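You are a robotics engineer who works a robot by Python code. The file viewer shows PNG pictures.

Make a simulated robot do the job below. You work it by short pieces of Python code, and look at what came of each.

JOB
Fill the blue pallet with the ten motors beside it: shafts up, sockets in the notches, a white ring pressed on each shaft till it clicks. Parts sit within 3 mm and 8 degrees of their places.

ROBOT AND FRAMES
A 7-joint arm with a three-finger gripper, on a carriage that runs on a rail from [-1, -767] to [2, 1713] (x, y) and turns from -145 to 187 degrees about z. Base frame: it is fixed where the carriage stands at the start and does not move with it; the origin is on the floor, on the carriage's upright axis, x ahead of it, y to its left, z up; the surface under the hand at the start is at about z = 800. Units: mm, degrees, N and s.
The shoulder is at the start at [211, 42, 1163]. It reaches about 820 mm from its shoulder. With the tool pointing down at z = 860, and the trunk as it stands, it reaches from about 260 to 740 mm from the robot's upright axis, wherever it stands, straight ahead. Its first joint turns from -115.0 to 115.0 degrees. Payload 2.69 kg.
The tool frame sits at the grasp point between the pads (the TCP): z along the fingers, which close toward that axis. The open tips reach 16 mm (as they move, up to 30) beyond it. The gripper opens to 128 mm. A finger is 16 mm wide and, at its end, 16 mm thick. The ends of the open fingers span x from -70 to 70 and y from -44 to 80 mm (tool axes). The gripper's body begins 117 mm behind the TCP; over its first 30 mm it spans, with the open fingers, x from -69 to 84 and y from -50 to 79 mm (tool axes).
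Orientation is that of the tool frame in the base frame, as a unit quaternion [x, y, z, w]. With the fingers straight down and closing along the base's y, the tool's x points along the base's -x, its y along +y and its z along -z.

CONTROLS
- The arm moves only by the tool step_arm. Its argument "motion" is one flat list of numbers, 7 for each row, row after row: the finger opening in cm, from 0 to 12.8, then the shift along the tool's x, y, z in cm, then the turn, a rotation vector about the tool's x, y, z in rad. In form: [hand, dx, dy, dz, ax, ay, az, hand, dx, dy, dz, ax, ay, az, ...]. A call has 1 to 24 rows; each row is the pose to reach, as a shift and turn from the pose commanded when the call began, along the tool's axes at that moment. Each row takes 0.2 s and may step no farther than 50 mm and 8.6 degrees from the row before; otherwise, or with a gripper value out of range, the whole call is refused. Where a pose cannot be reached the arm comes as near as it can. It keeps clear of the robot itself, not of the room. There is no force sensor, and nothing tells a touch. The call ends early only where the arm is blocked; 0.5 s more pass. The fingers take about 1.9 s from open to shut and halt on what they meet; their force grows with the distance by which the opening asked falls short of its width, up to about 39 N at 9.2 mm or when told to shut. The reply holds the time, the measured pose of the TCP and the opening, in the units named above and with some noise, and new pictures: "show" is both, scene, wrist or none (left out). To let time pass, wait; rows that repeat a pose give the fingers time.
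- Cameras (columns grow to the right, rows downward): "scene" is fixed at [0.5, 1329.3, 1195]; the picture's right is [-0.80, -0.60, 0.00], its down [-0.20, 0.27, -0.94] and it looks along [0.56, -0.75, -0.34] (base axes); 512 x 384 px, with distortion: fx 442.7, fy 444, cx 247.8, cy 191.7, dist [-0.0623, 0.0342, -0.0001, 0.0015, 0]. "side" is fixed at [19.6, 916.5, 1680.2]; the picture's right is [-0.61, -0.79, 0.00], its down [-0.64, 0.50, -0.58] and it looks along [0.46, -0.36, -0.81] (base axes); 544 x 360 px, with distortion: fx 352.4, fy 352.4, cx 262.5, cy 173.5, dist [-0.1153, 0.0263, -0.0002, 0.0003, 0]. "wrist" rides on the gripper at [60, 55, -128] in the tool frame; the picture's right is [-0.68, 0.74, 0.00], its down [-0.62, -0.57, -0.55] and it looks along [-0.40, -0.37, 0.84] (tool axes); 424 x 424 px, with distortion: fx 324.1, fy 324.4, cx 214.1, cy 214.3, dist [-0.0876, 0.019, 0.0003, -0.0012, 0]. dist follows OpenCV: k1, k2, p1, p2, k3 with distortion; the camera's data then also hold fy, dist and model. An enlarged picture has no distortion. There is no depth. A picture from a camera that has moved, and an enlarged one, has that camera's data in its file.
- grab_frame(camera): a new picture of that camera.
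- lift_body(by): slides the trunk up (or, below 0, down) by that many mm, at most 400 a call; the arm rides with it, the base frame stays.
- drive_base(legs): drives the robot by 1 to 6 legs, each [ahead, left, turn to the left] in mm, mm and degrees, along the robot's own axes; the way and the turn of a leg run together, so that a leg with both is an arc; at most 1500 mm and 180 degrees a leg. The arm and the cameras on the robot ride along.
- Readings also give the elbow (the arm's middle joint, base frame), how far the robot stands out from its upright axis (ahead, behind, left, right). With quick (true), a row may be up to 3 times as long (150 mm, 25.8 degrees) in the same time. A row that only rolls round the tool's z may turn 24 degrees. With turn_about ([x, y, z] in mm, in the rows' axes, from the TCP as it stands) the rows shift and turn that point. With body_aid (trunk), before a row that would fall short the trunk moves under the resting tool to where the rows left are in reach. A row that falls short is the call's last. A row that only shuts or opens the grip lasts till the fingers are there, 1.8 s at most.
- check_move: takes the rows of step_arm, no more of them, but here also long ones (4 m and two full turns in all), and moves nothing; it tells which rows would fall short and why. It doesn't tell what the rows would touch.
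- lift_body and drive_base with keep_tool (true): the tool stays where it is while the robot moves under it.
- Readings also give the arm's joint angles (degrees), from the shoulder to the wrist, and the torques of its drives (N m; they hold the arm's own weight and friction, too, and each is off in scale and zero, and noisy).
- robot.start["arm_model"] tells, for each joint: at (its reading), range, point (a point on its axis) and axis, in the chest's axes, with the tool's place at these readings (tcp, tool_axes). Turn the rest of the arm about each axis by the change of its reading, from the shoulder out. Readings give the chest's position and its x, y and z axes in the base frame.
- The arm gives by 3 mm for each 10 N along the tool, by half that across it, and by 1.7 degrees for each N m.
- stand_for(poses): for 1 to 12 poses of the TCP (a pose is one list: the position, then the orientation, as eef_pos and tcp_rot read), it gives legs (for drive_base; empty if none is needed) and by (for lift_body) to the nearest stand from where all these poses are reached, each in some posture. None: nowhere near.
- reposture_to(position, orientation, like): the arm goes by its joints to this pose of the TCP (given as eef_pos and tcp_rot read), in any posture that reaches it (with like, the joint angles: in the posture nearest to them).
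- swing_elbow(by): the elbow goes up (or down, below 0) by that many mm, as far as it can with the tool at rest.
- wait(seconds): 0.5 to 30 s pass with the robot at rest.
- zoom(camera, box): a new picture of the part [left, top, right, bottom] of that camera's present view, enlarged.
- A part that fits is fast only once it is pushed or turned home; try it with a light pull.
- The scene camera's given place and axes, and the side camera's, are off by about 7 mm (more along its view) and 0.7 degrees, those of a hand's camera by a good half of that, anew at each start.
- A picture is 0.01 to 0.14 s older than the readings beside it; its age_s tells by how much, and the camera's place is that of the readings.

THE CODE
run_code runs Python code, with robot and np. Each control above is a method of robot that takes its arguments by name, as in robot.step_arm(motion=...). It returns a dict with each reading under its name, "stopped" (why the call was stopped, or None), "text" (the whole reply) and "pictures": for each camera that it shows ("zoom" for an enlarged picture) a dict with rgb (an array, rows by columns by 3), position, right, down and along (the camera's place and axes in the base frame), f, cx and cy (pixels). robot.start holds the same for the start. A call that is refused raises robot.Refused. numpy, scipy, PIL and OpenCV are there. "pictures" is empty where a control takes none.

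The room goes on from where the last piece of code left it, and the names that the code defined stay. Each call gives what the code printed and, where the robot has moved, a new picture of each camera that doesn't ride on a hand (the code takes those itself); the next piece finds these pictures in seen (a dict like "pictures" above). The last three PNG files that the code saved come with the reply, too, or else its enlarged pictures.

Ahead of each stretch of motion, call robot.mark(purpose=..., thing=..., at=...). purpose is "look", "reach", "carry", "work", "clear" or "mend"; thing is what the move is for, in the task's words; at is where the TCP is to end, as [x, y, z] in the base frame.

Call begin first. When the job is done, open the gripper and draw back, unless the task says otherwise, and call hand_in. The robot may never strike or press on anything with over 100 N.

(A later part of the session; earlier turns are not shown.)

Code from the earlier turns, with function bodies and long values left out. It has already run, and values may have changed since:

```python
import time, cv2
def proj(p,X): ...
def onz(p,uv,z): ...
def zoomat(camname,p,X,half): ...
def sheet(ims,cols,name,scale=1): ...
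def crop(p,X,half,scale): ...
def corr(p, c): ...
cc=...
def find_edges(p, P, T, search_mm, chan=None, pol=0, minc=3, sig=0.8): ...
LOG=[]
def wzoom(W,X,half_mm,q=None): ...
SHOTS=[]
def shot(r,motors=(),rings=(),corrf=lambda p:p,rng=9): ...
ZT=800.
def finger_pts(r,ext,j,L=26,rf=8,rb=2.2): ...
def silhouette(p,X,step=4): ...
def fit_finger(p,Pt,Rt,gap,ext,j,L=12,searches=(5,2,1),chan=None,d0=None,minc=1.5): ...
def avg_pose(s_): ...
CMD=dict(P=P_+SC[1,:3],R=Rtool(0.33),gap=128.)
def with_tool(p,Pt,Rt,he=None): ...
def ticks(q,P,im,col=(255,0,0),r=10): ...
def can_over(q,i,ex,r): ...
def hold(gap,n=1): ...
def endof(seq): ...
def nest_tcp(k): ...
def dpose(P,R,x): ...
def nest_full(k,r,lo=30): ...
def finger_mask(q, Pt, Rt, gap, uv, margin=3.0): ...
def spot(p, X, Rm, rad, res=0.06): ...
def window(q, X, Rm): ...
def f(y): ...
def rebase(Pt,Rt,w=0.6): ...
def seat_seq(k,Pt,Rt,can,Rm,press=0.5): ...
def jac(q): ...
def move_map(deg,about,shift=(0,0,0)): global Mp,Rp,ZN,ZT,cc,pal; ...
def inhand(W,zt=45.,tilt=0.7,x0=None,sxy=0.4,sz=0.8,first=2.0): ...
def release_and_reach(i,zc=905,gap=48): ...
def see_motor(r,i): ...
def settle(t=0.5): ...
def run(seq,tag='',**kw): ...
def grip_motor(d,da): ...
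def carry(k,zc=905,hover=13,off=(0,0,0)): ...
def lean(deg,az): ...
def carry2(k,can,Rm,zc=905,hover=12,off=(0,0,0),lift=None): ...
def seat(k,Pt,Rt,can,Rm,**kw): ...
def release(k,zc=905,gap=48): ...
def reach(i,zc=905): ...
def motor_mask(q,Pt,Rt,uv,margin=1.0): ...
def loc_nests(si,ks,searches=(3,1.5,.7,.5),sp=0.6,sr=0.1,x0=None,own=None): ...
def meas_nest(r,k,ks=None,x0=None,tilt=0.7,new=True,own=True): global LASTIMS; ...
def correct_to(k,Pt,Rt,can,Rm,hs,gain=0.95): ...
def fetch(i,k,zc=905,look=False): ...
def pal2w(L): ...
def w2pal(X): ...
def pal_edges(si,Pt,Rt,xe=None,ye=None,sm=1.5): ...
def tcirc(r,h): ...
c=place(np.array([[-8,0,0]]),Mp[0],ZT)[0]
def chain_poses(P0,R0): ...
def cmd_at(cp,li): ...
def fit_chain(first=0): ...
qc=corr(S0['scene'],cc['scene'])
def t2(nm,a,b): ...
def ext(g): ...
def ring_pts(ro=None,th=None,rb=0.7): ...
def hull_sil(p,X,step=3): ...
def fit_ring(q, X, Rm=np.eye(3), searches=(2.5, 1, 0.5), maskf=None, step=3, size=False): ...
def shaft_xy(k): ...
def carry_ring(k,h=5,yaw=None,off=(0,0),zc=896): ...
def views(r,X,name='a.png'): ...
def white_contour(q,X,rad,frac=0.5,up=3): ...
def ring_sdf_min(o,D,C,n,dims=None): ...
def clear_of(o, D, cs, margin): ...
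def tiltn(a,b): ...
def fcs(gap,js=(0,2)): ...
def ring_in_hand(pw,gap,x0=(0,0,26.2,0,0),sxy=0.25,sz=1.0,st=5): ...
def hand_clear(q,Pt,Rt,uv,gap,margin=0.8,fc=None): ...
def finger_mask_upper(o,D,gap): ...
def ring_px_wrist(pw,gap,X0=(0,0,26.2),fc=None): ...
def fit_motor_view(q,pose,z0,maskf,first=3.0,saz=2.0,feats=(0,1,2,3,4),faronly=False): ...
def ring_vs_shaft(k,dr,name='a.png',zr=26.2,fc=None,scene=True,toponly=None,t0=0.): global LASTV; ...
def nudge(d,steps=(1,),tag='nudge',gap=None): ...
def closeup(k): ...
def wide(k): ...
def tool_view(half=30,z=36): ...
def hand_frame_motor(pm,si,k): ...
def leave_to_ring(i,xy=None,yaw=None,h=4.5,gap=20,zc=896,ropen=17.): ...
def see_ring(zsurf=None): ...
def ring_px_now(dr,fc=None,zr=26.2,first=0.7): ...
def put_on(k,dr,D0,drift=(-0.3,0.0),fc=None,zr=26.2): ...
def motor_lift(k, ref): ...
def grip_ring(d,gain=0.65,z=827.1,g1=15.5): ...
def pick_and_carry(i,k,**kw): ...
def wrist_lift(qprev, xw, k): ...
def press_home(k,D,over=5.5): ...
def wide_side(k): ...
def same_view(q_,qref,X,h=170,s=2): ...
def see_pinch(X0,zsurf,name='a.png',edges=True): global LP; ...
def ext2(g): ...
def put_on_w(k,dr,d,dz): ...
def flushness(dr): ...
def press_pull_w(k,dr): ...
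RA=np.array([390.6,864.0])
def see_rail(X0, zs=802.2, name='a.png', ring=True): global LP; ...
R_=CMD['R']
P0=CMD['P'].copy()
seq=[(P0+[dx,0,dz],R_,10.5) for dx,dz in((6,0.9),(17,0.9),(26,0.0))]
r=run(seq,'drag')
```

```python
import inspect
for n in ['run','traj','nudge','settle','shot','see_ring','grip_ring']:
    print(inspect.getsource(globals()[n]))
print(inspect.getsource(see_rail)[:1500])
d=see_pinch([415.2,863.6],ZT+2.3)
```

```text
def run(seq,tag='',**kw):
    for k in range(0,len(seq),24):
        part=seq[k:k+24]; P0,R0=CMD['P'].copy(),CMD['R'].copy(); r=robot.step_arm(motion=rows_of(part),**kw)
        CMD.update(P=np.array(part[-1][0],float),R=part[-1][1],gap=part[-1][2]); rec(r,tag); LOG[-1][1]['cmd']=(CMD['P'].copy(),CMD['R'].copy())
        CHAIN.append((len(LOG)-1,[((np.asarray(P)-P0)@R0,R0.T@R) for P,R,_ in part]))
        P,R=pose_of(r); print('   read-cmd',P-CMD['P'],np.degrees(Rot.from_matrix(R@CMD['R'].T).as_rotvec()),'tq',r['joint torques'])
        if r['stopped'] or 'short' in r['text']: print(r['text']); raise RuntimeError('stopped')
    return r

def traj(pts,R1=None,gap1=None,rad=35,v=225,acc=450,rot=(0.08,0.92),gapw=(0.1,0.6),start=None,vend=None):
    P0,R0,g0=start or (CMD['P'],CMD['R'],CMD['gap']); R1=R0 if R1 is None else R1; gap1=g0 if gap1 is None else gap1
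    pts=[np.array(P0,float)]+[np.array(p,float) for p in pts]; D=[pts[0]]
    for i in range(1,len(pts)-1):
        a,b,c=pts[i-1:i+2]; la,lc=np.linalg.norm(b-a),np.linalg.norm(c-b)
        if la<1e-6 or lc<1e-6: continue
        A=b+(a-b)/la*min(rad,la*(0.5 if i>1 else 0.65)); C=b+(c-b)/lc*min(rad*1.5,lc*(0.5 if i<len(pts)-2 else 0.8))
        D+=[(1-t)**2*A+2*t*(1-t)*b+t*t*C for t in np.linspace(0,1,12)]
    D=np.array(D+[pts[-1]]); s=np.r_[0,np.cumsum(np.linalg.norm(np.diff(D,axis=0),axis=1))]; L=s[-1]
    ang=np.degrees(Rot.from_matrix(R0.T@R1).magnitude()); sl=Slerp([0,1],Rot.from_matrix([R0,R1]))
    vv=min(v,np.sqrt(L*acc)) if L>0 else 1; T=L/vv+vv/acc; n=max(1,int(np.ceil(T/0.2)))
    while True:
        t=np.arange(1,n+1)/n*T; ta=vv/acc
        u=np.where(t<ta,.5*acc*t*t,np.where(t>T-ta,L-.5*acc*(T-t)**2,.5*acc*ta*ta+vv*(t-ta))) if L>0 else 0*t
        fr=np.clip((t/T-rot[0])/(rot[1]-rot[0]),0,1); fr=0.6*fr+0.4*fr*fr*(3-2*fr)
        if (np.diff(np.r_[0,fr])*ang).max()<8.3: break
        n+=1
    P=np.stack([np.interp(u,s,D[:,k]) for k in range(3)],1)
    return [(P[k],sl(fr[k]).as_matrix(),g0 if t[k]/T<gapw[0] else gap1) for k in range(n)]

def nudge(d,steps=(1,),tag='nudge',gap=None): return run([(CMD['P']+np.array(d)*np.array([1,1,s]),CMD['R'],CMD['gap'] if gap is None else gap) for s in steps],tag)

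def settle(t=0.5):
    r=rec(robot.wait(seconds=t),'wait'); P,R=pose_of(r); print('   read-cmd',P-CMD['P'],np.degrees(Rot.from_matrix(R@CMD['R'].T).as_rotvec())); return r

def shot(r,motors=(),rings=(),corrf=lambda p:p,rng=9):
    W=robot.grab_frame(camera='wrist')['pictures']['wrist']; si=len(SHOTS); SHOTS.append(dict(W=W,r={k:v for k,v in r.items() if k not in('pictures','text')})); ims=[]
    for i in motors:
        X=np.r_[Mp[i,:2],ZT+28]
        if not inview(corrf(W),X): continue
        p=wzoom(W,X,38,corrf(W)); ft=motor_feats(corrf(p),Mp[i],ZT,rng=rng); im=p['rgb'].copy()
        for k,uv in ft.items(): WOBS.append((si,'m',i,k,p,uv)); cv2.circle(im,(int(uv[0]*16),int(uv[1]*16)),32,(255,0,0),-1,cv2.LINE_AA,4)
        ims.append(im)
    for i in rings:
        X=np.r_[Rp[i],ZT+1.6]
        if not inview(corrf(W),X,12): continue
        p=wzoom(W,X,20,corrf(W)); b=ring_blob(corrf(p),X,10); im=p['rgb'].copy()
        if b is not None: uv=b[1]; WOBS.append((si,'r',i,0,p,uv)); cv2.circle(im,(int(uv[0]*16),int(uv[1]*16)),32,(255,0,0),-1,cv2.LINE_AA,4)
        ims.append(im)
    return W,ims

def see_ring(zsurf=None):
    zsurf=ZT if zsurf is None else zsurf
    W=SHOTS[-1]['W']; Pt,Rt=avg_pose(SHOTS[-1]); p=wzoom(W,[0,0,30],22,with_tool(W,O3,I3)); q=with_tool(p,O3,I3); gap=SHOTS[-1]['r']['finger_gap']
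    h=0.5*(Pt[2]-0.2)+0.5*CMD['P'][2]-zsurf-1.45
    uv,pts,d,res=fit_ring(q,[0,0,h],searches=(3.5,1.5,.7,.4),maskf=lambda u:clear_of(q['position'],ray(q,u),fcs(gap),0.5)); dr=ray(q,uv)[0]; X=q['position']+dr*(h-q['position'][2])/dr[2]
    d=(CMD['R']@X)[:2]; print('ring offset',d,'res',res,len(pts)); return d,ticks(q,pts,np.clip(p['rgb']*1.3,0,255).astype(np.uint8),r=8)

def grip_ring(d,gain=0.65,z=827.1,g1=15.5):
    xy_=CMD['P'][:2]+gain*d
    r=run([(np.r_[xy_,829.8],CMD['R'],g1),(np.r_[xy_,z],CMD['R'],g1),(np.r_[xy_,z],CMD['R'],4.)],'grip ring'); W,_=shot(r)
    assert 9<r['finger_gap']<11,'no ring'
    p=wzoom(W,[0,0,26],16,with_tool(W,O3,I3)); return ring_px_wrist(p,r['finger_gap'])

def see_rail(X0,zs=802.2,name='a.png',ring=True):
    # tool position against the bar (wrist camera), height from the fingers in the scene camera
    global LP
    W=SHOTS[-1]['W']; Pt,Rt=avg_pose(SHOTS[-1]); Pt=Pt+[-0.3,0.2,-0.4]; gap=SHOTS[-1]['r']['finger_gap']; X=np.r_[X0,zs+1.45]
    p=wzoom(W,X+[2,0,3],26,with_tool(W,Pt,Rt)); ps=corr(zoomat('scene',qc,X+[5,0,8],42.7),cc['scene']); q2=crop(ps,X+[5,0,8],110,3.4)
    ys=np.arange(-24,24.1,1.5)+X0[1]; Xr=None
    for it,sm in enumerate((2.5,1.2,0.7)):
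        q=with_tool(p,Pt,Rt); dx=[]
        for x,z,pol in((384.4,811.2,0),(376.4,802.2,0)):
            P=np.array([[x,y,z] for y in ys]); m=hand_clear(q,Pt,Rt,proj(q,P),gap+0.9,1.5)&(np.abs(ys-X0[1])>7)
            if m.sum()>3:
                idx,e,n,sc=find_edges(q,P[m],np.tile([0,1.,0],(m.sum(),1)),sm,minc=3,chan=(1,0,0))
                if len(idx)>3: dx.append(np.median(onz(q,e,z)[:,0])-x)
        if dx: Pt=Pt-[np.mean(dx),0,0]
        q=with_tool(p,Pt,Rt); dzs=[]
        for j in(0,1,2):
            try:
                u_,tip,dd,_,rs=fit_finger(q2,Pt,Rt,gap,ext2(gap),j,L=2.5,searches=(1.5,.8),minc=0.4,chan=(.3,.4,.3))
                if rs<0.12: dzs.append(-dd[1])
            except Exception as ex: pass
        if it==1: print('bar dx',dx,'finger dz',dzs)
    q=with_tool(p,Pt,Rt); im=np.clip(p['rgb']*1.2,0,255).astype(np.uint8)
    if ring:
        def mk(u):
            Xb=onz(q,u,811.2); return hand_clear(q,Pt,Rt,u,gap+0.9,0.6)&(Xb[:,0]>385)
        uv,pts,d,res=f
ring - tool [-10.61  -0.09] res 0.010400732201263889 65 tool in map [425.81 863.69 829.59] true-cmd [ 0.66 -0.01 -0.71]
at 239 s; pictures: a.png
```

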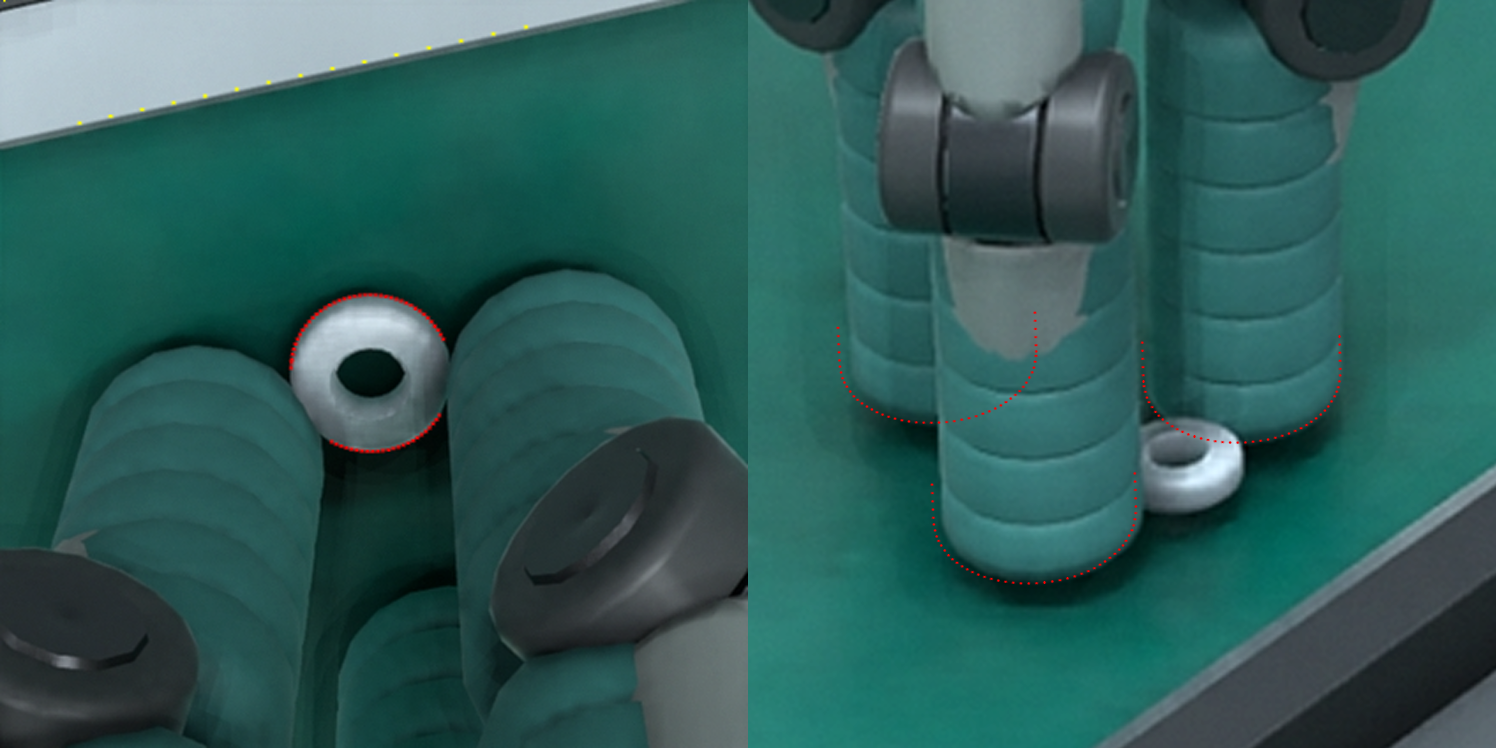

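```python
robot.mark(purpose='reach',thing='white ring',at=[414.8,863.6,827.0])
P=CMD['P'].copy(); R=CMD['R']
seq=[(np.r_[P[:2],828.8],R,10.5),(np.r_[P[:2],829.8],R,19.),(np.r_[P[0]-5,P[1],830.8],R,19.),(np.r_[P[0]-10.4,P[1],831.0],R,19.)]
r=run(seq,'recentre A'); r=settle(); shot(r); d,im=see_ring(); sheet([cv2.resize(im,(760,760),interpolation=cv2.INTER_CUBIC)],1,'a.png'); print(r['finger_gap'])
```

```text
recentre A t 239.9 pos [414.5, 863.3, 831.3] q [-0.258, 0.966, -0.001, 0.002] gap 19.3 stopped None J [-71.5, 82.7, 29.9, 123.3, -7.8, 30.8, -48.7] chest [0.1, 771.8, 1071.5]
   read-cmd [-0.25 -0.4   0.3 ] [-0.05 -0.25 -0.09] tq [1.68, -1.95, -13.5, -1.64, -0.2, 0.08, 0.17]
wait t 240.4 pos [414.7, 863.3, 831.4] q [-0.258, 0.966, -0.001, 0.001] gap 19.3 stopped None J [-71.5, 82.7, 30.0, 123.2, -7.8, 30.9, -48.7] chest [0.1, 771.8, 1071.5]
   read-cmd [-0.05 -0.4   0.4 ] [-0.08 -0.14 -0.09]
ring offset [-1.03 -0.09] res 0.01063269080377999 104
19.3
at 240 s; pictures: scene, side, a.png
```

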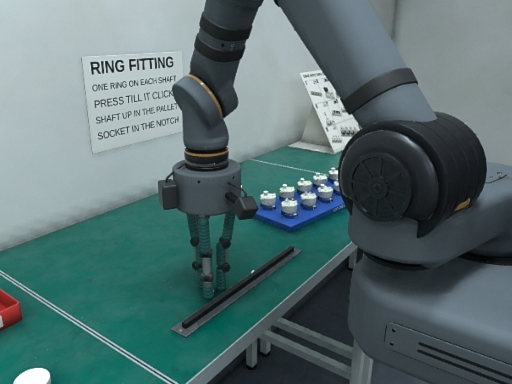

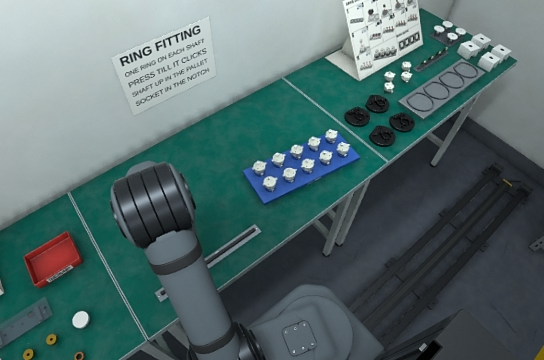

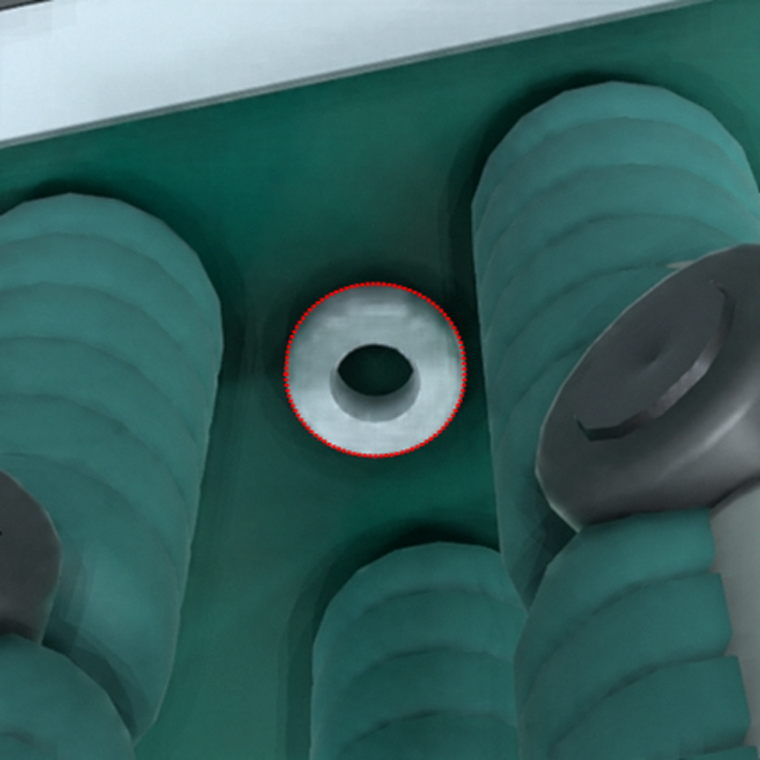

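```python
dr,im=grip_ring(d,z=826.8); print(dr); sheet([cv2.resize(im,(760,760),interpolation=cv2.INTER_CUBIC)],1,'a.png')
```

```text
grip ring t 241.5 pos [414.6, 863.8, 827.9] q [-0.258, 0.966, -0.001, 0.001] gap 9.3 stopped None J [-71.6, 82.7, 30.6, 123.3, -7.6, 30.1, -48.5] chest [-0.0, 771.8, 1071.5]
   read-cmd [0.52 0.16 1.1 ] [-0.08 -0.14 -0.09] tq [1.41, -1.23, -12.81, -1.48, -0.09, -0.11, 0.08]
ring wrist [-0.26  0.05 -0.  ] 0.018439785409079097 44 at z=26.2: [ 0.13 -0.23 26.2 ]
[-0.35 -0.34  0.87]
at 242 s; pictures: scene, side, a.png
```

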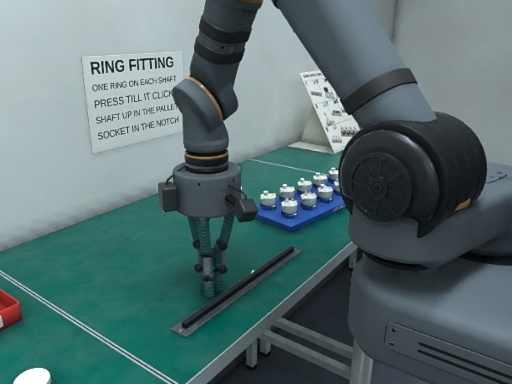

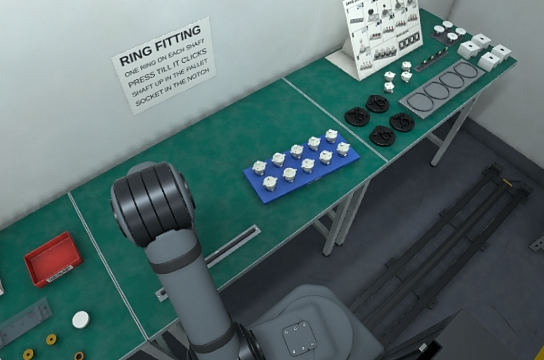

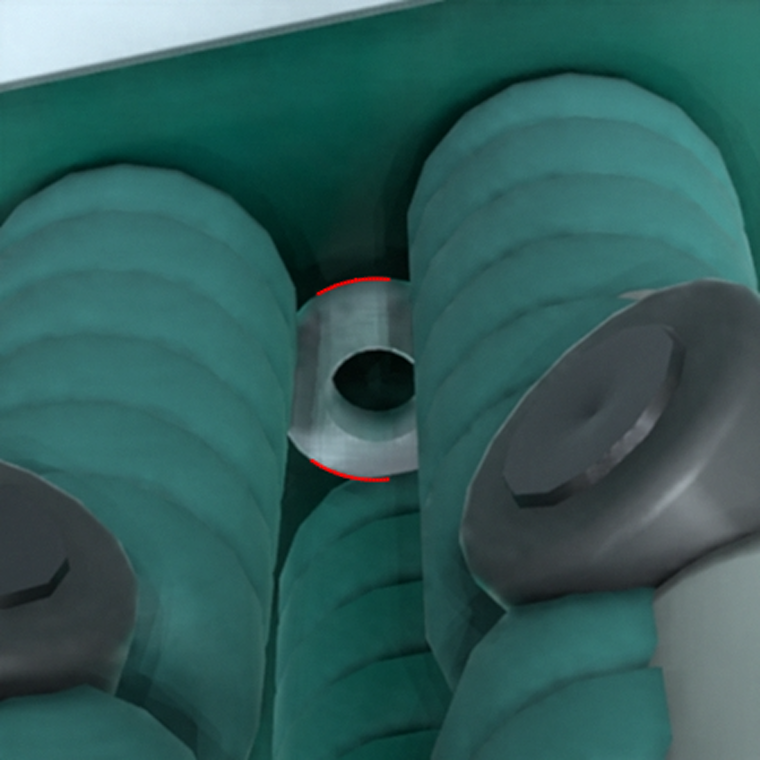

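```python
r=carry_ring(6,h=3.8,yaw=30); shot(r); dr,im=ring_px_now(dr); D0=ring_vs_shaft(6,dr,name='a.png',scene=False); sheet([cv2.resize(im,(600,600),interpolation=cv2.INTER_CUBIC)],1,'b.png')
```

```text
over s6 t 244.6 pos [460.0, 481.6, 884.9] q [-0.258, 0.966, 0.0, 0.001] gap 9.3 stopped None J [-17.0, 71.1, 39.2, 86.1, -17.2, 64.0, -101.2] chest [0.9, 772.8, 1070.9]
   read-cmd [ 2.83 -0.06  0.85] [ 0.03 -0.11 -0.09] tq [0.97, -0.84, -17.34, -2.37, -0.11, -0.1, 0.14]
wait t 245.1 pos [459.8, 481.7, 885.0] q [-0.258, 0.966, -0.001, 0.001] gap 9.3 stopped None J [-17.1, 71.2, 39.2, 86.2, -17.2, 63.9, -101.1] chest [0.9, 772.7, 1070.9]
   read-cmd [2.63 0.04 0.95] [-0.08 -0.14 -0.09]
ring now: shift [-0.09 -0.04] n [21, 23] res 0.030139255578632958
wrist motor [-0.85 -0.33 -0.08] ([0, 1, 2, 3], array([ 0.04, -0.08, -0.03, -0.1 ,  0.  , -0.02,  0.03, -0.03]), 74) delta(prior z) [2.44 0.16 5.82]
RING CENTRE - SHAFT TOP [2.44 0.16 5.82]  gap under ring 4.37 | implied true-cmd [2.4  0.53 0.42]
at 245 s; pictures: scene, side, a.png, b.png
```

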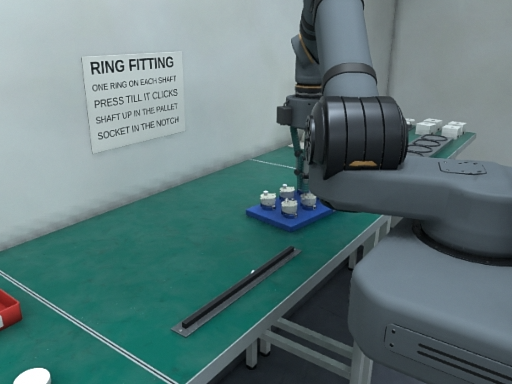

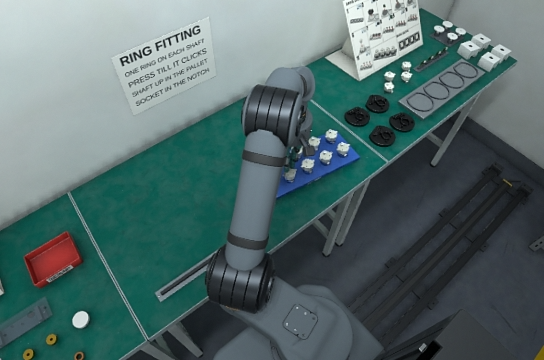

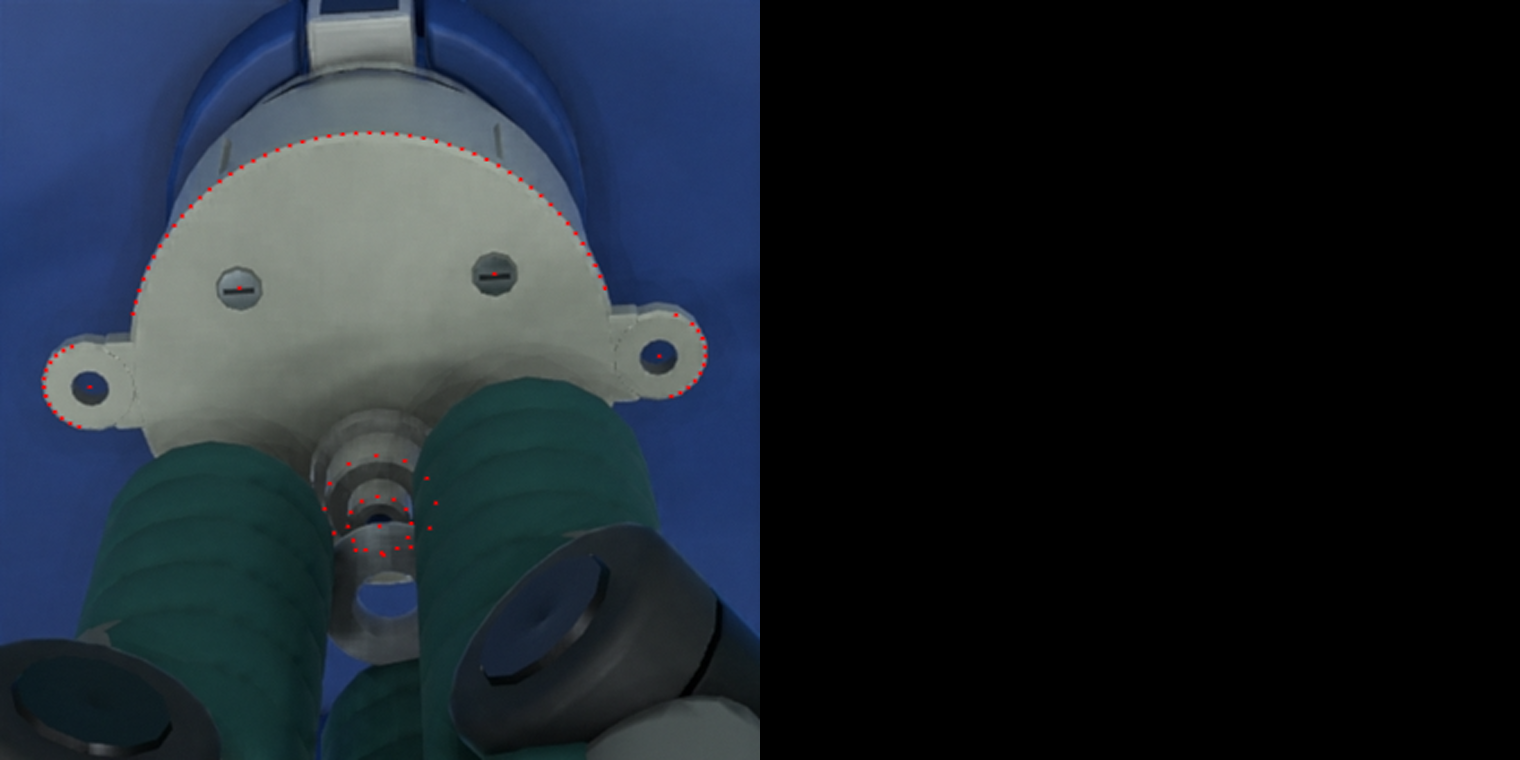

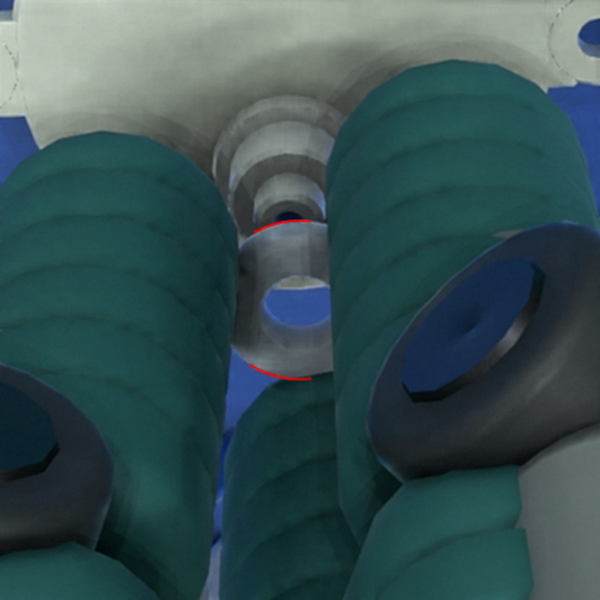

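```python
D1=ring_vs_shaft(6,dr,name='a.png',scene=True); print(D0,D1)
```

```text
wrist motor [-0.85 -0.33 -0.08] ([0, 1, 2, 3], array([ 0.04, -0.08, -0.03, -0.1 ,  0.  , -0.02,  0.03, -0.03]), 74) delta(prior z) [2.44 0.16 5.82]
Traceback (most recent call last):
  File "code95", line 1, in <module>
    D1=ring_vs_shaft(6,dr,name='a.png',scene=True); print(D0,D1)
  File "code61", line 43, in ring_vs_shaft
    idx,e,n,sc=find_edges(q2,P,T,sm,chan=(1,0,0),minc=1.0,pol=-1,sig=1.5); P=P[idx]-t*dw
               ~~~~~~~~~~^^^^^^^^^^^^^^^^^^^^^^^^^^^^^^^^^^^^^^^^^^^^^^^^
  File "code10", line 23, in find_edges
    L=max(search_mm*sc,1.5); s=np.arange(-L-1,L+1.01,0.25)
                               ~~~~~~~~~^^^^^^^^^^^^^^^^^^
ValueError: arange: cannot compute length
at 245 s; pictures: 876_zoom.png, 877_zoom.png
```

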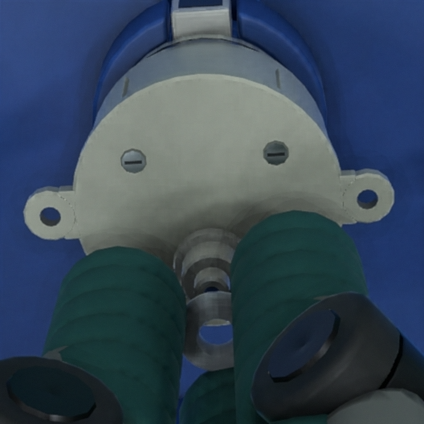

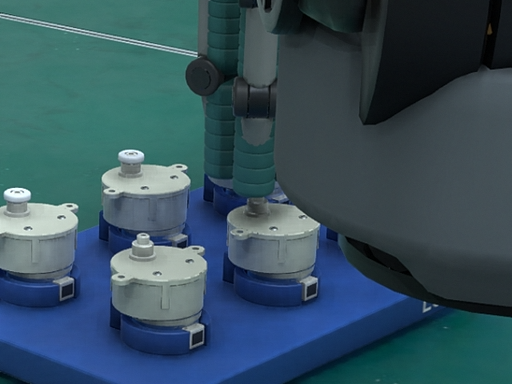

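```python
for tag,r in LOG[-75:]:
    if 'cmd' in r: c=r['cmd'][0]
    P=np.array(r['eef_pos']) if 'eef_pos' in r else None
    print('%-14s'%tag, 'cmd',np.round(c,1),'read-cmd',np.round(P-c,1), 'ringerr',np.round(r['ringerr'],1) if 'ringerr' in r else '')
```

```text
over s2        cmd [510.  406.4 882.6] read-cmd [ 1.3 -0.  -1. ] ringerr 
wait           cmd [510.  406.4 882.6] read-cmd [ 1.3  0.2 -0.9] ringerr [ 0.8 -0.1 -1.4]
press          cmd [509.4 405.7 878.2] read-cmd [ 0.5 -0.3  1.3] ringerr 
wait           cmd [509.4 405.7 878.2] read-cmd [ 0.4 -0.6 -0.6] ringerr [ 0.5  0.1 -0.7]
press          cmd [509.4 405.7 872.6] read-cmd [ 0.6 -0.4  4.6] ringerr 
pull           cmd [509.4 405.7 880.3] read-cmd [-1.3 -0.9 -0.7] ringerr 
wait           cmd [509.4 405.7 880.3] read-cmd [-0.9 -0.9 -0.7] ringerr 
press          cmd [509.4 405.7 877.9] read-cmd [0.8 0.4 0.1] ringerr 
open           cmd [509.4 405.7 877.9] read-cmd [0.8 0.5 0.1] ringerr 
around r0      cmd [476.1 911.8 832.9] read-cmd [-0.2 -1.   0.3] ringerr 
grip ring      cmd [476.4 911.9 827.1] read-cmd [0.1 0.3 2.5] ringerr 
over s3        cmd [499.6 341.2 883.5] read-cmd [-0.2 -2.2  0.8] ringerr 
wait           cmd [499.6 341.2 883.5] read-cmd [ 0.1 -2.1  1. ] ringerr [-0.3 -2.1 -0.4]
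press          cmd [500.  342.5 877.6] read-cmd [ 0.5 -1.2  0.8] ringerr 
wait           cmd [500.  342.5 877.6] read-cmd [ 0.6 -1.2  0.8] ringerr [-0.5 -1.8 -0.1]
press          cmd [500.  342.5 872. ] read-cmd [ 0.6 -1.1  6.2] ringerr 
pull           cmd [500.  342.5 879.7] read-cmd [ 0.8 -1.   1.4] ringerr 
wait           cmd [500.  342.5 879.7] read-cmd [ 0.7 -1.1  1.5] ringerr 
press          cmd [500.  342.5 878.1] read-cmd [ 0.3 -0.2  1. ] ringerr 
open           cmd [500.  342.5 878.1] read-cmd [ 0.4 -0.1  1. ] ringerr 
around r1      cmd [421.4 905.7 833.4] read-cmd [ 1.6  1.2 -0.5] ringerr 
grip ring      cmd [420.3 905.2 827.1] read-cmd [0.6 0.4 1.4] ringerr 
over s4        cmd [489.3 276.1 883.5] read-cmd [ 1.3 -0.5  1.2] ringerr 
wait           cmd [489.3 276.1 883.5] read-cmd [ 1.8 -0.5  1.7] ringerr [ 1.  -0.7  1. ]
press          cmd [488.8 276.  876.9] read-cmd [ 1.2 -0.3  0.8] ringerr 
wait           cmd [488.8 276.  876.9] read-cmd [ 1.2 -0.3  0.8] ringerr [ 0.8 -0.5  0.6]
press          cmd [488.8 276.  871.7] read-cmd [ 1.1 -0.4  5.8] ringerr 
pull           cmd [488.8 276.  879.4] read-cmd [-1.3  0.7  0.4] ringerr 
wait           cmd [488.8 276.  879.4] read-cmd [-0.8  0.6  0.5] ringerr 
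press          cmd [488.8 276.  877.3] read-cmd [1.3 0.2 1.2] ringerr 
open           cmd [488.8 276.  877.3] read-cmd [1.2 0.3 1.2] ringerr 
around r6      cmd [331.2 808.3 833.9] read-cmd [-0.1  0.3  1.8] ringerr 
grip ring      cmd [331.5 808.3 826.7] read-cmd [-0.2  0.7  0.8] ringerr 
over s9        cmd [426.1 286.1 883.5] read-cmd [-0.  -1.   0.9] ringerr 
wait           cmd [426.1 286.1 883.5] read-cmd [ 0.1 -1.   1. ] ringerr [-0.7 -0.2  0.8]
press          cmd [426.9 286.  877. ] read-cmd [-0.5 -1.7  1.1] ringerr 
wait           cmd [426.9 286.  877. ] read-cmd [ 0.8 -1.8  1.8] ringerr [-0.8  0.1  0.6]
press          cmd [426.9 286.  871.7] read-cmd [ 0.6 -1.9  6.9] ringerr 
pull           cmd [426.9 286.  879.4] read-cmd [ 0.6 -1.5  0.2] ringerr 
wait           cmd [426.9 286.  879.4] read-cmd [ 0.6 -1.8  0. ] ringerr 
press          cmd [426.9 286.  877.4] read-cmd [ 0.4 -0.8  0.5] ringerr 
open           cmd [426.9 286.  877.4] read-cmd [ 0.  -0.6 -1.1] ringerr 
around r5      cmd [334.9 945.1 833.9] read-cmd [-0.4 -0.  -0.1] ringerr 
grip ring      cmd [335.  945.3 826.7] read-cmd [-0.5 -1.1  0.3] ringerr 
over s8        cmd [436.5 351.3 883.5] read-cmd [ 0.2 -2.9 -1.5] ringerr 
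wait           cmd [436.5 351.3 883.5] read-cmd [ 0.1 -2.9 -1.4] ringerr [ 0.1 -2.5 -1.4]
press          cmd [436.6 353.1 878.7] read-cmd [ 1.1  0.3 -1.1] ringerr 
wait           cmd [436.6 353.1 878.7] read-cmd [ 1.1  0.3 -1.1] ringerr [-0.  -2.2 -1.5]
press          cmd [436.6 353.1 873.7] read-cmd [0.9 0.2 3.6] ringerr 
pull           cmd [436.6 353.1 882.3] read-cmd [-0.   0.7 -1.8] ringerr 
wait           cmd [436.6 353.1 882.3] read-cmd [ 0.1  0.5 -1.7] ringerr 
press          cmd [436.6 353.1 879.6] read-cmd [-0.2 -0.4 -0.4] ringerr 
open           cmd [436.6 353.1 879.6] read-cmd [-0.2 -0.3 -0.4] ringerr 
around r2      cmd [413.5 727.9 834.4] read-cmd [ 0.5  0.6 -1.2] ringerr 
wait           cmd [413.5 727.9 834.4] read-cmd [ 0.9  0.6 -1.1] ringerr 
pinch          cmd [412.8 727.7 828.5] read-cmd [ 0.5 -1.  -0.1] ringerr 
grip ring      cmd [412.8 727.7 828.5] read-cmd [ 0.5 -0.9 -0.1] ringerr 
over s7        cmd [446.8 416.5 884.1] read-cmd [ 0.5 -1.2  0.5] ringerr 
wait           cmd [446.8 416.5 884.1] read-cmd [ 0.5 -1.2  0.3] ringerr [-1.4 -0.8  0.1]
press          cmd [448.1 416.8 877.6] read-cmd [-0.5 -0.9  0.8] ringerr 
wait           cmd [448.1 416.8 877.6] read-cmd [-0.5 -1.4 -0.4] ringerr [-1.2 -0.7 -0.7]
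press          cmd [448.1 416.8 872.3] read-cmd [-0.5 -1.3  4.5] ringerr 
pull           cmd [448.1 416.8 880.9] read-cmd [ 0.4 -0.  -0.8] ringerr 
wait           cmd [448.1 416.8 880.9] read-cmd [ 0.4  0.1 -0.9] ringerr 
press          cmd [448.1 416.8 877.8] read-cmd [-0.5 -1.  -0.3] ringerr 
open           cmd [448.1 416.8 877.8] read-cmd [-0.5 -1.  -0.2] ringerr 
around rA      cmd [402.  864.  842.9] read-cmd [1.2 0.7 0.4] ringerr 
wait           cmd [402.  864.  842.9] read-cmd [ 0.4 -0.3  0.3] ringerr 
pinch          cmd [399.2 863.7 830.3] read-cmd [ 0.7 -1.1 -0.2] ringerr 
drag           cmd [425.2 863.7 830.3] read-cmd [1.1 0.  0.3] ringerr 
recentre A     cmd [414.8 863.7 831. ] read-cmd [-0.3 -0.4  0.3] ringerr 
wait           cmd [414.8 863.7 831. ] read-cmd [-0.1 -0.4  0.4] ringerr 
grip ring      cmd [414.1 863.6 826.8] read-cmd [0.5 0.2 1.1] ringerr 
over s6        cmd [457.2 481.7 884.1] read-cmd [ 2.8 -0.1  0.8] ringerr 
wait           cmd [457.2 481.7 884.1] read-cmd [2.6 0.  0.9] ringerr [2.4 0.5 0.4]
at 245 s; pictures: none, as the robot has not moved
```

```python
D=put_on_w(6,dr,[-2.1,-0.1],-6.7); e,im=flushness(dr); sheet([im,cv2.resize(wide(6),(450,450))],2,'a.png')
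```

```text
press t 245.8 pos [456.8, 480.6, 878.6] q [-0.258, 0.966, -0.001, 0.002] gap 9.3 stopped None J [-17.4, 71.9, 39.7, 86.8, -16.7, 62.4, -101.1] chest [0.8, 772.9, 1071.0]
   read-cmd [ 1.73 -0.96  1.25] [-0.05 -0.25 -0.09] tq [1.25, -0.11, -16.54, -2.19, -0.22, -0.17, 0.12]
wait t 246.3 pos [456.7, 480.7, 878.1] q [-0.258, 0.966, -0.001, 0.002] gap 9.3 stopped None J [-17.5, 72.0, 39.7, 86.9, -16.6, 62.3, -101.1] chest [0.9, 772.8, 1070.9]
   read-cmd [ 1.63 -0.86  0.75] [-0.05 -0.25 -0.09]
wrist motor [-1.55 -0.54 -0.32] ([0, 1, 3], array([ 0.03, -0.19, -0.18, -0.15,  0.04, -0.03]), 74) delta(prior z) [-0.12 -0.15 -0.93]
RING CENTRE - SHAFT TOP [-0.12 -0.15 -0.93]  gap under ring -2.38 | implied true-cmd [1.9  0.29 0.37]
tq [1.67, -0.84, -16.47, -2.4, -0.37, 0.01, 0.12]
mark offset [-0.08  0.28]
at 246 s; pictures: scene, side, a.png
```

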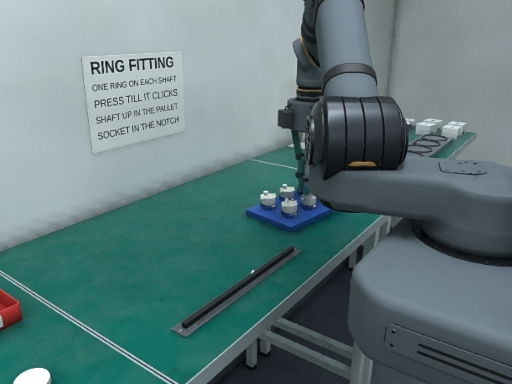

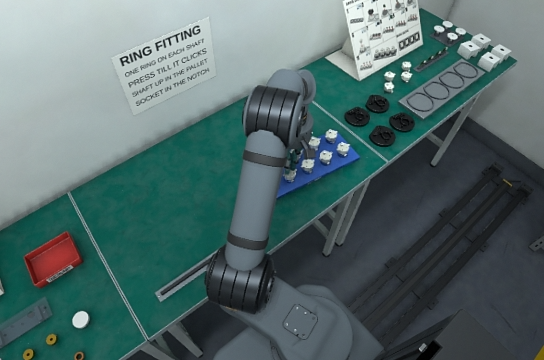

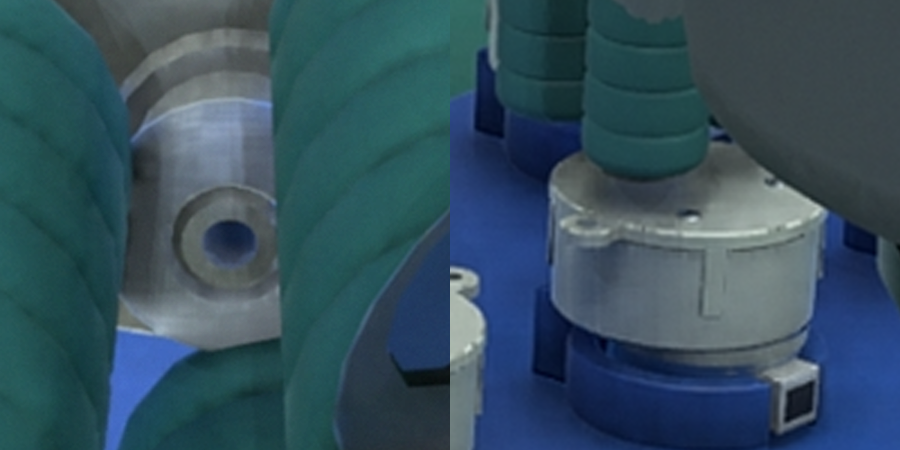

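```python
robot.mark(purpose='work',thing='white ring',at=[*map(float,CMD['P'])])
e,ims=press_pull_w(6,dr); sheet(ims,3,'a.png')
```

```text
press t 247.0 pos [455.9, 481.5, 878.3] q [-0.259, 0.966, -0.003, 0.003] gap 9.3 stopped None J [-17.5, 72.1, 39.9, 86.9, -16.4, 61.8, -101.0] chest [0.2, 774.3, 1072.1]
   read-cmd [ 0.83 -0.06  6.25] [-0.24 -0.42  0.02] tq [2.04, 0.17, -10.96, -0.51, -0.62, -0.24, 0.14]
pull t 247.9 pos [455.5, 481.8, 881.6] q [-0.259, 0.966, -0.001, 0.0] gap 9.3 stopped None J [-17.3, 71.8, 39.3, 87.1, -16.7, 62.6, -101.2] chest [-0.3, 773.2, 1070.8]
   read-cmd [0.43 0.24 0.95] [-0.11 -0.03  0.02] tq [1.19, -1.32, -17.18, -2.85, -0.18, 0.02, 0.18]
wait t 248.4 pos [455.6, 481.8, 881.7] q [-0.259, 0.966, -0.001, 0.0] gap 9.3 stopped None J [-17.3, 71.8, 39.3, 87.1, -16.8, 62.6, -101.2] chest [-0.3, 773.1, 1070.8]
   read-cmd [0.53 0.24 1.05] [-0.11 -0.03  0.02]
[1.31, -1.37, -17.17, -2.71, -0.15, -0.03, 0.11]
mark offset [0.02 0.32]
at 248 s; pictures: scene, side, a.png
```

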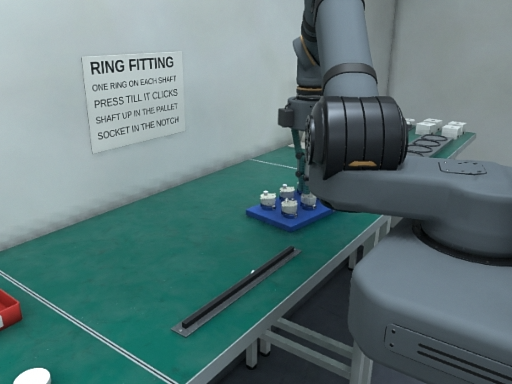

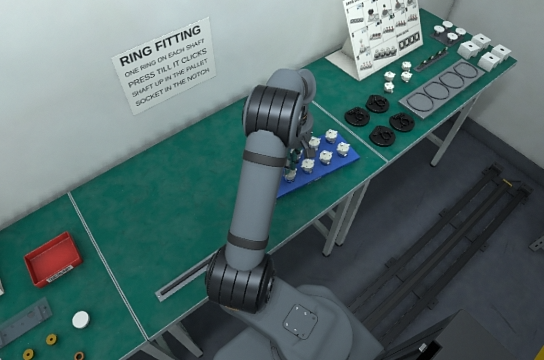

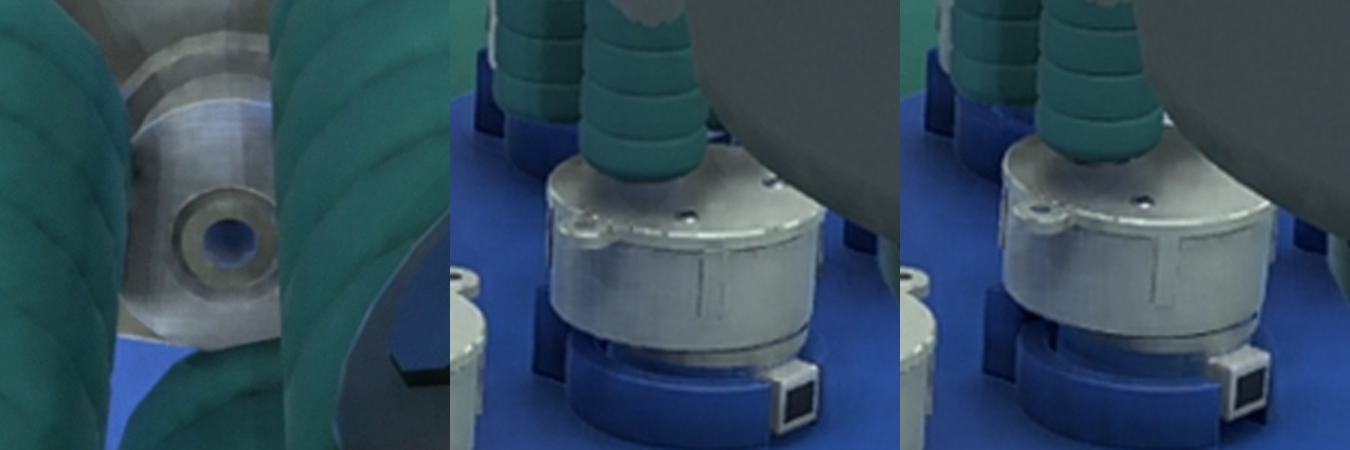

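```python
r=nudge([0,0,-3.3],(1,),'press')
XB=np.array([385.7,786,807.4])
ps=corr(zoomat('scene',qc,XB,42.7),cc['scene']); q2=crop(ps,XB,60,6); im=np.clip(q2['rgb']*1.3,0,255).astype(np.uint8)
ys=np.arange(-14,14.1,2)+786
ticks(q2,np.array([[x,y,z] for x,z in((376.4,811.2),(384.4,811.2),(376.4,802.2),(365.5,802.2)) for y in ys]),im,(255,255,0),r=12)
sheet([cv2.resize(im,(720,720)),cv2.resize(wide(6),(720,720))],2,'a.png')
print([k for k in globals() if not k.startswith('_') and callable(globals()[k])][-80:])
```

```text
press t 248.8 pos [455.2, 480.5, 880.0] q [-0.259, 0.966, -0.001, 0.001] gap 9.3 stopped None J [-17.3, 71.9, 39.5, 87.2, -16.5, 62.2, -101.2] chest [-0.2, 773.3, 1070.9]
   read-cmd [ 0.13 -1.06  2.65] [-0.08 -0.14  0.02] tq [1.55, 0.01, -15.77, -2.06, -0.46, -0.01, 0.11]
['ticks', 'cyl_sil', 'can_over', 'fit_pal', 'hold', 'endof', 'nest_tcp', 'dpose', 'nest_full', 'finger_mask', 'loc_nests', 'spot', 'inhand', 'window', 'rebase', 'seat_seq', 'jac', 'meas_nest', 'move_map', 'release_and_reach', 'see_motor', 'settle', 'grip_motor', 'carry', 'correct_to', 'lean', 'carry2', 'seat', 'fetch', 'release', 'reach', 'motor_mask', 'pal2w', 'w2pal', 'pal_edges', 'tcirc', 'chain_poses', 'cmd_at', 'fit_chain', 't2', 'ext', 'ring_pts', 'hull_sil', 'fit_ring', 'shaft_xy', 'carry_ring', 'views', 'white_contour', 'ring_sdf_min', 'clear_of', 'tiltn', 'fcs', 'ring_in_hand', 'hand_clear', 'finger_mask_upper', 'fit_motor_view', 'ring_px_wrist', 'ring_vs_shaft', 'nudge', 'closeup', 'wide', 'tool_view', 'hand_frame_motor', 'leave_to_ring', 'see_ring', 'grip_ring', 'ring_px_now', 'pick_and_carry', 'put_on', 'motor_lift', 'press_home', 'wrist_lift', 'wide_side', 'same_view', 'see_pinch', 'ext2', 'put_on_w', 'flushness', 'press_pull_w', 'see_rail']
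at 249 s; pictures: scene, side, a.png
```

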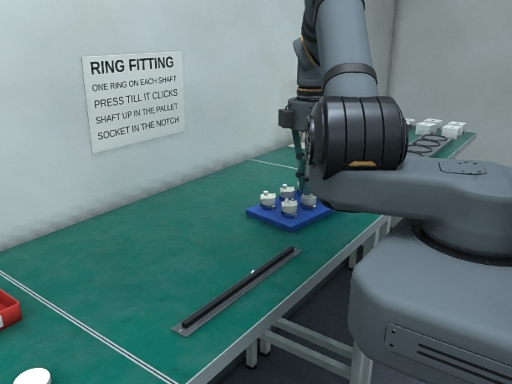

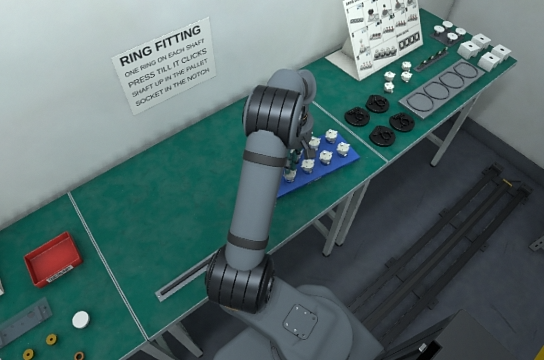

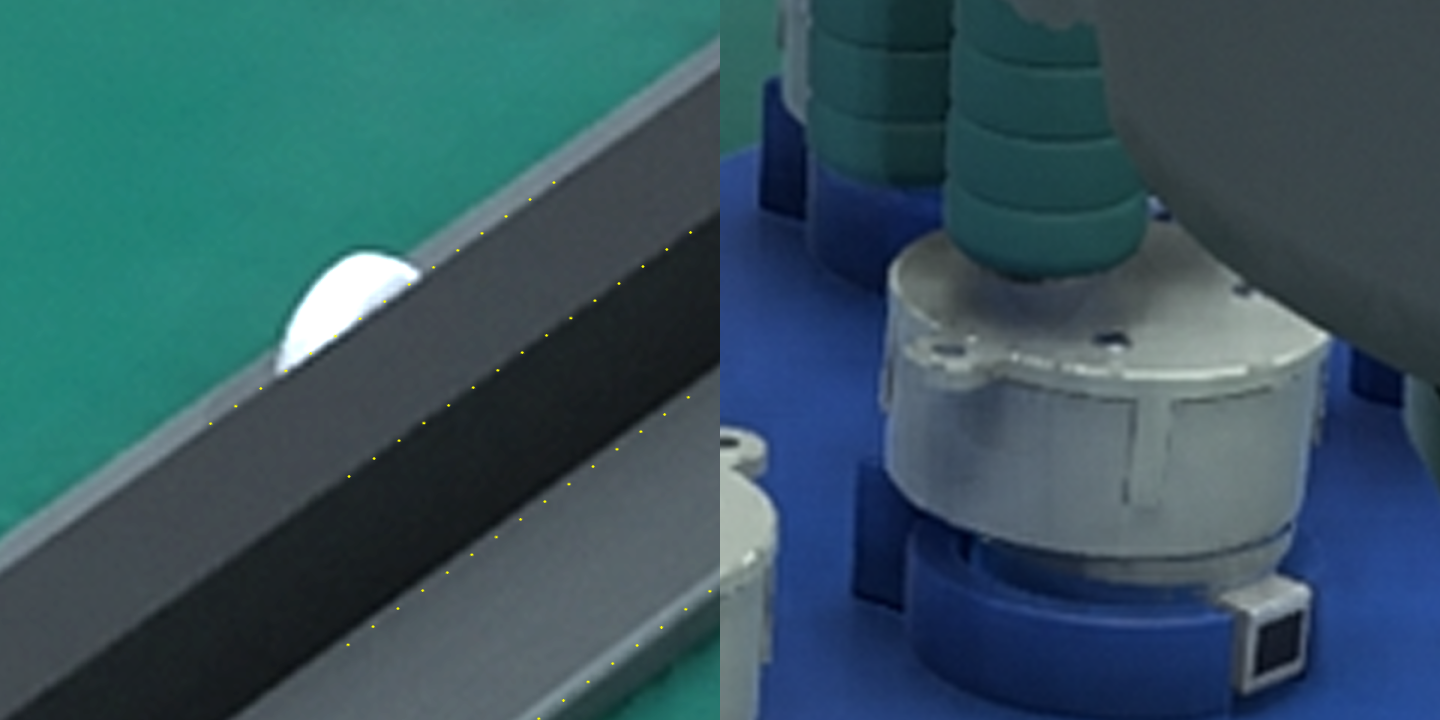

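```python
w=cv2.resize(wide(6),(450,450)); a=ims[1]
def shift(a,b,box):
    A=cv2.cvtColor(a,cv2.COLOR_RGB2GRAY).astype(np.float32); B=cv2.cvtColor(b,cv2.COLOR_RGB2GRAY).astype(np.float32)
    x0,y0,x1,y1=box; T=A[y0:y1,x0:x1]; m=cv2.matchTemplate(B[max(0,y0-20):y1+20,max(0,x0-20):x1+20],T,cv2.TM_CCOEFF_NORMED); j=np.unravel_index(m.argmax(),m.shape); return j[1]-20,j[0]-20,m.max()
print('socket',shift(a,w,(315,355,378,428)),'ear',shift(a,w,(100,205,180,255)),'finger',shift(a,w,(130,80,250,180)))
print('pulled socket',shift(a,ims[2],(315,355,378,428)))
sheet([a,w],2,'a.png')
```

```text
socket (np.int64(0), np.int64(0), np.float32(0.983612)) ear (np.int64(7), np.int64(-7), np.float32(0.8292579)) finger (np.int64(10), np.int64(-8), np.float32(0.9215213))
pulled socket (np.int64(1), np.int64(-14), np.float32(0.9748019))
at 249 s; pictures: a.png
```

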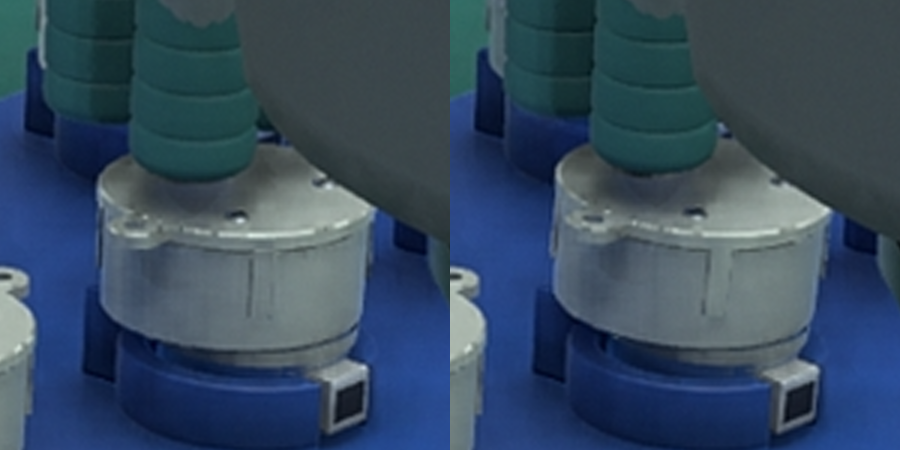

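```python
robot.mark(purpose='clear',thing='white ring',at=[*map(float,CMD['P'][:2]),896.])
r=run([(CMD['P'].copy(),CMD['R'],19.)],'open')
w=cv2.resize(wide(6),(450,450))
print('socket',shift(a,w,(315,355,378,428)),'ear',shift(a,w,(100,205,180,255)))
sheet([a,w],2,'a.png')
```

```text
open t 249.4 pos [454.4, 481.0, 876.8] q [-0.259, 0.966, -0.001, 0.001] gap 19.1 stopped None J [-17.4, 72.1, 39.6, 87.3, -16.4, 61.9, -101.2] chest [-0.3, 773.1, 1070.8]
   read-cmd [-0.67 -0.56 -0.55] [-0.08 -0.14  0.02] tq [1.69, -1.7, -16.83, -2.82, -0.23, 0.09, 0.18]
socket (np.int64(0), np.int64(-1), np.float32(0.98852164)) ear (np.int64(-2), np.int64(1), np.float32(0.75702834))
at 249 s; pictures: scene, side, a.png
```

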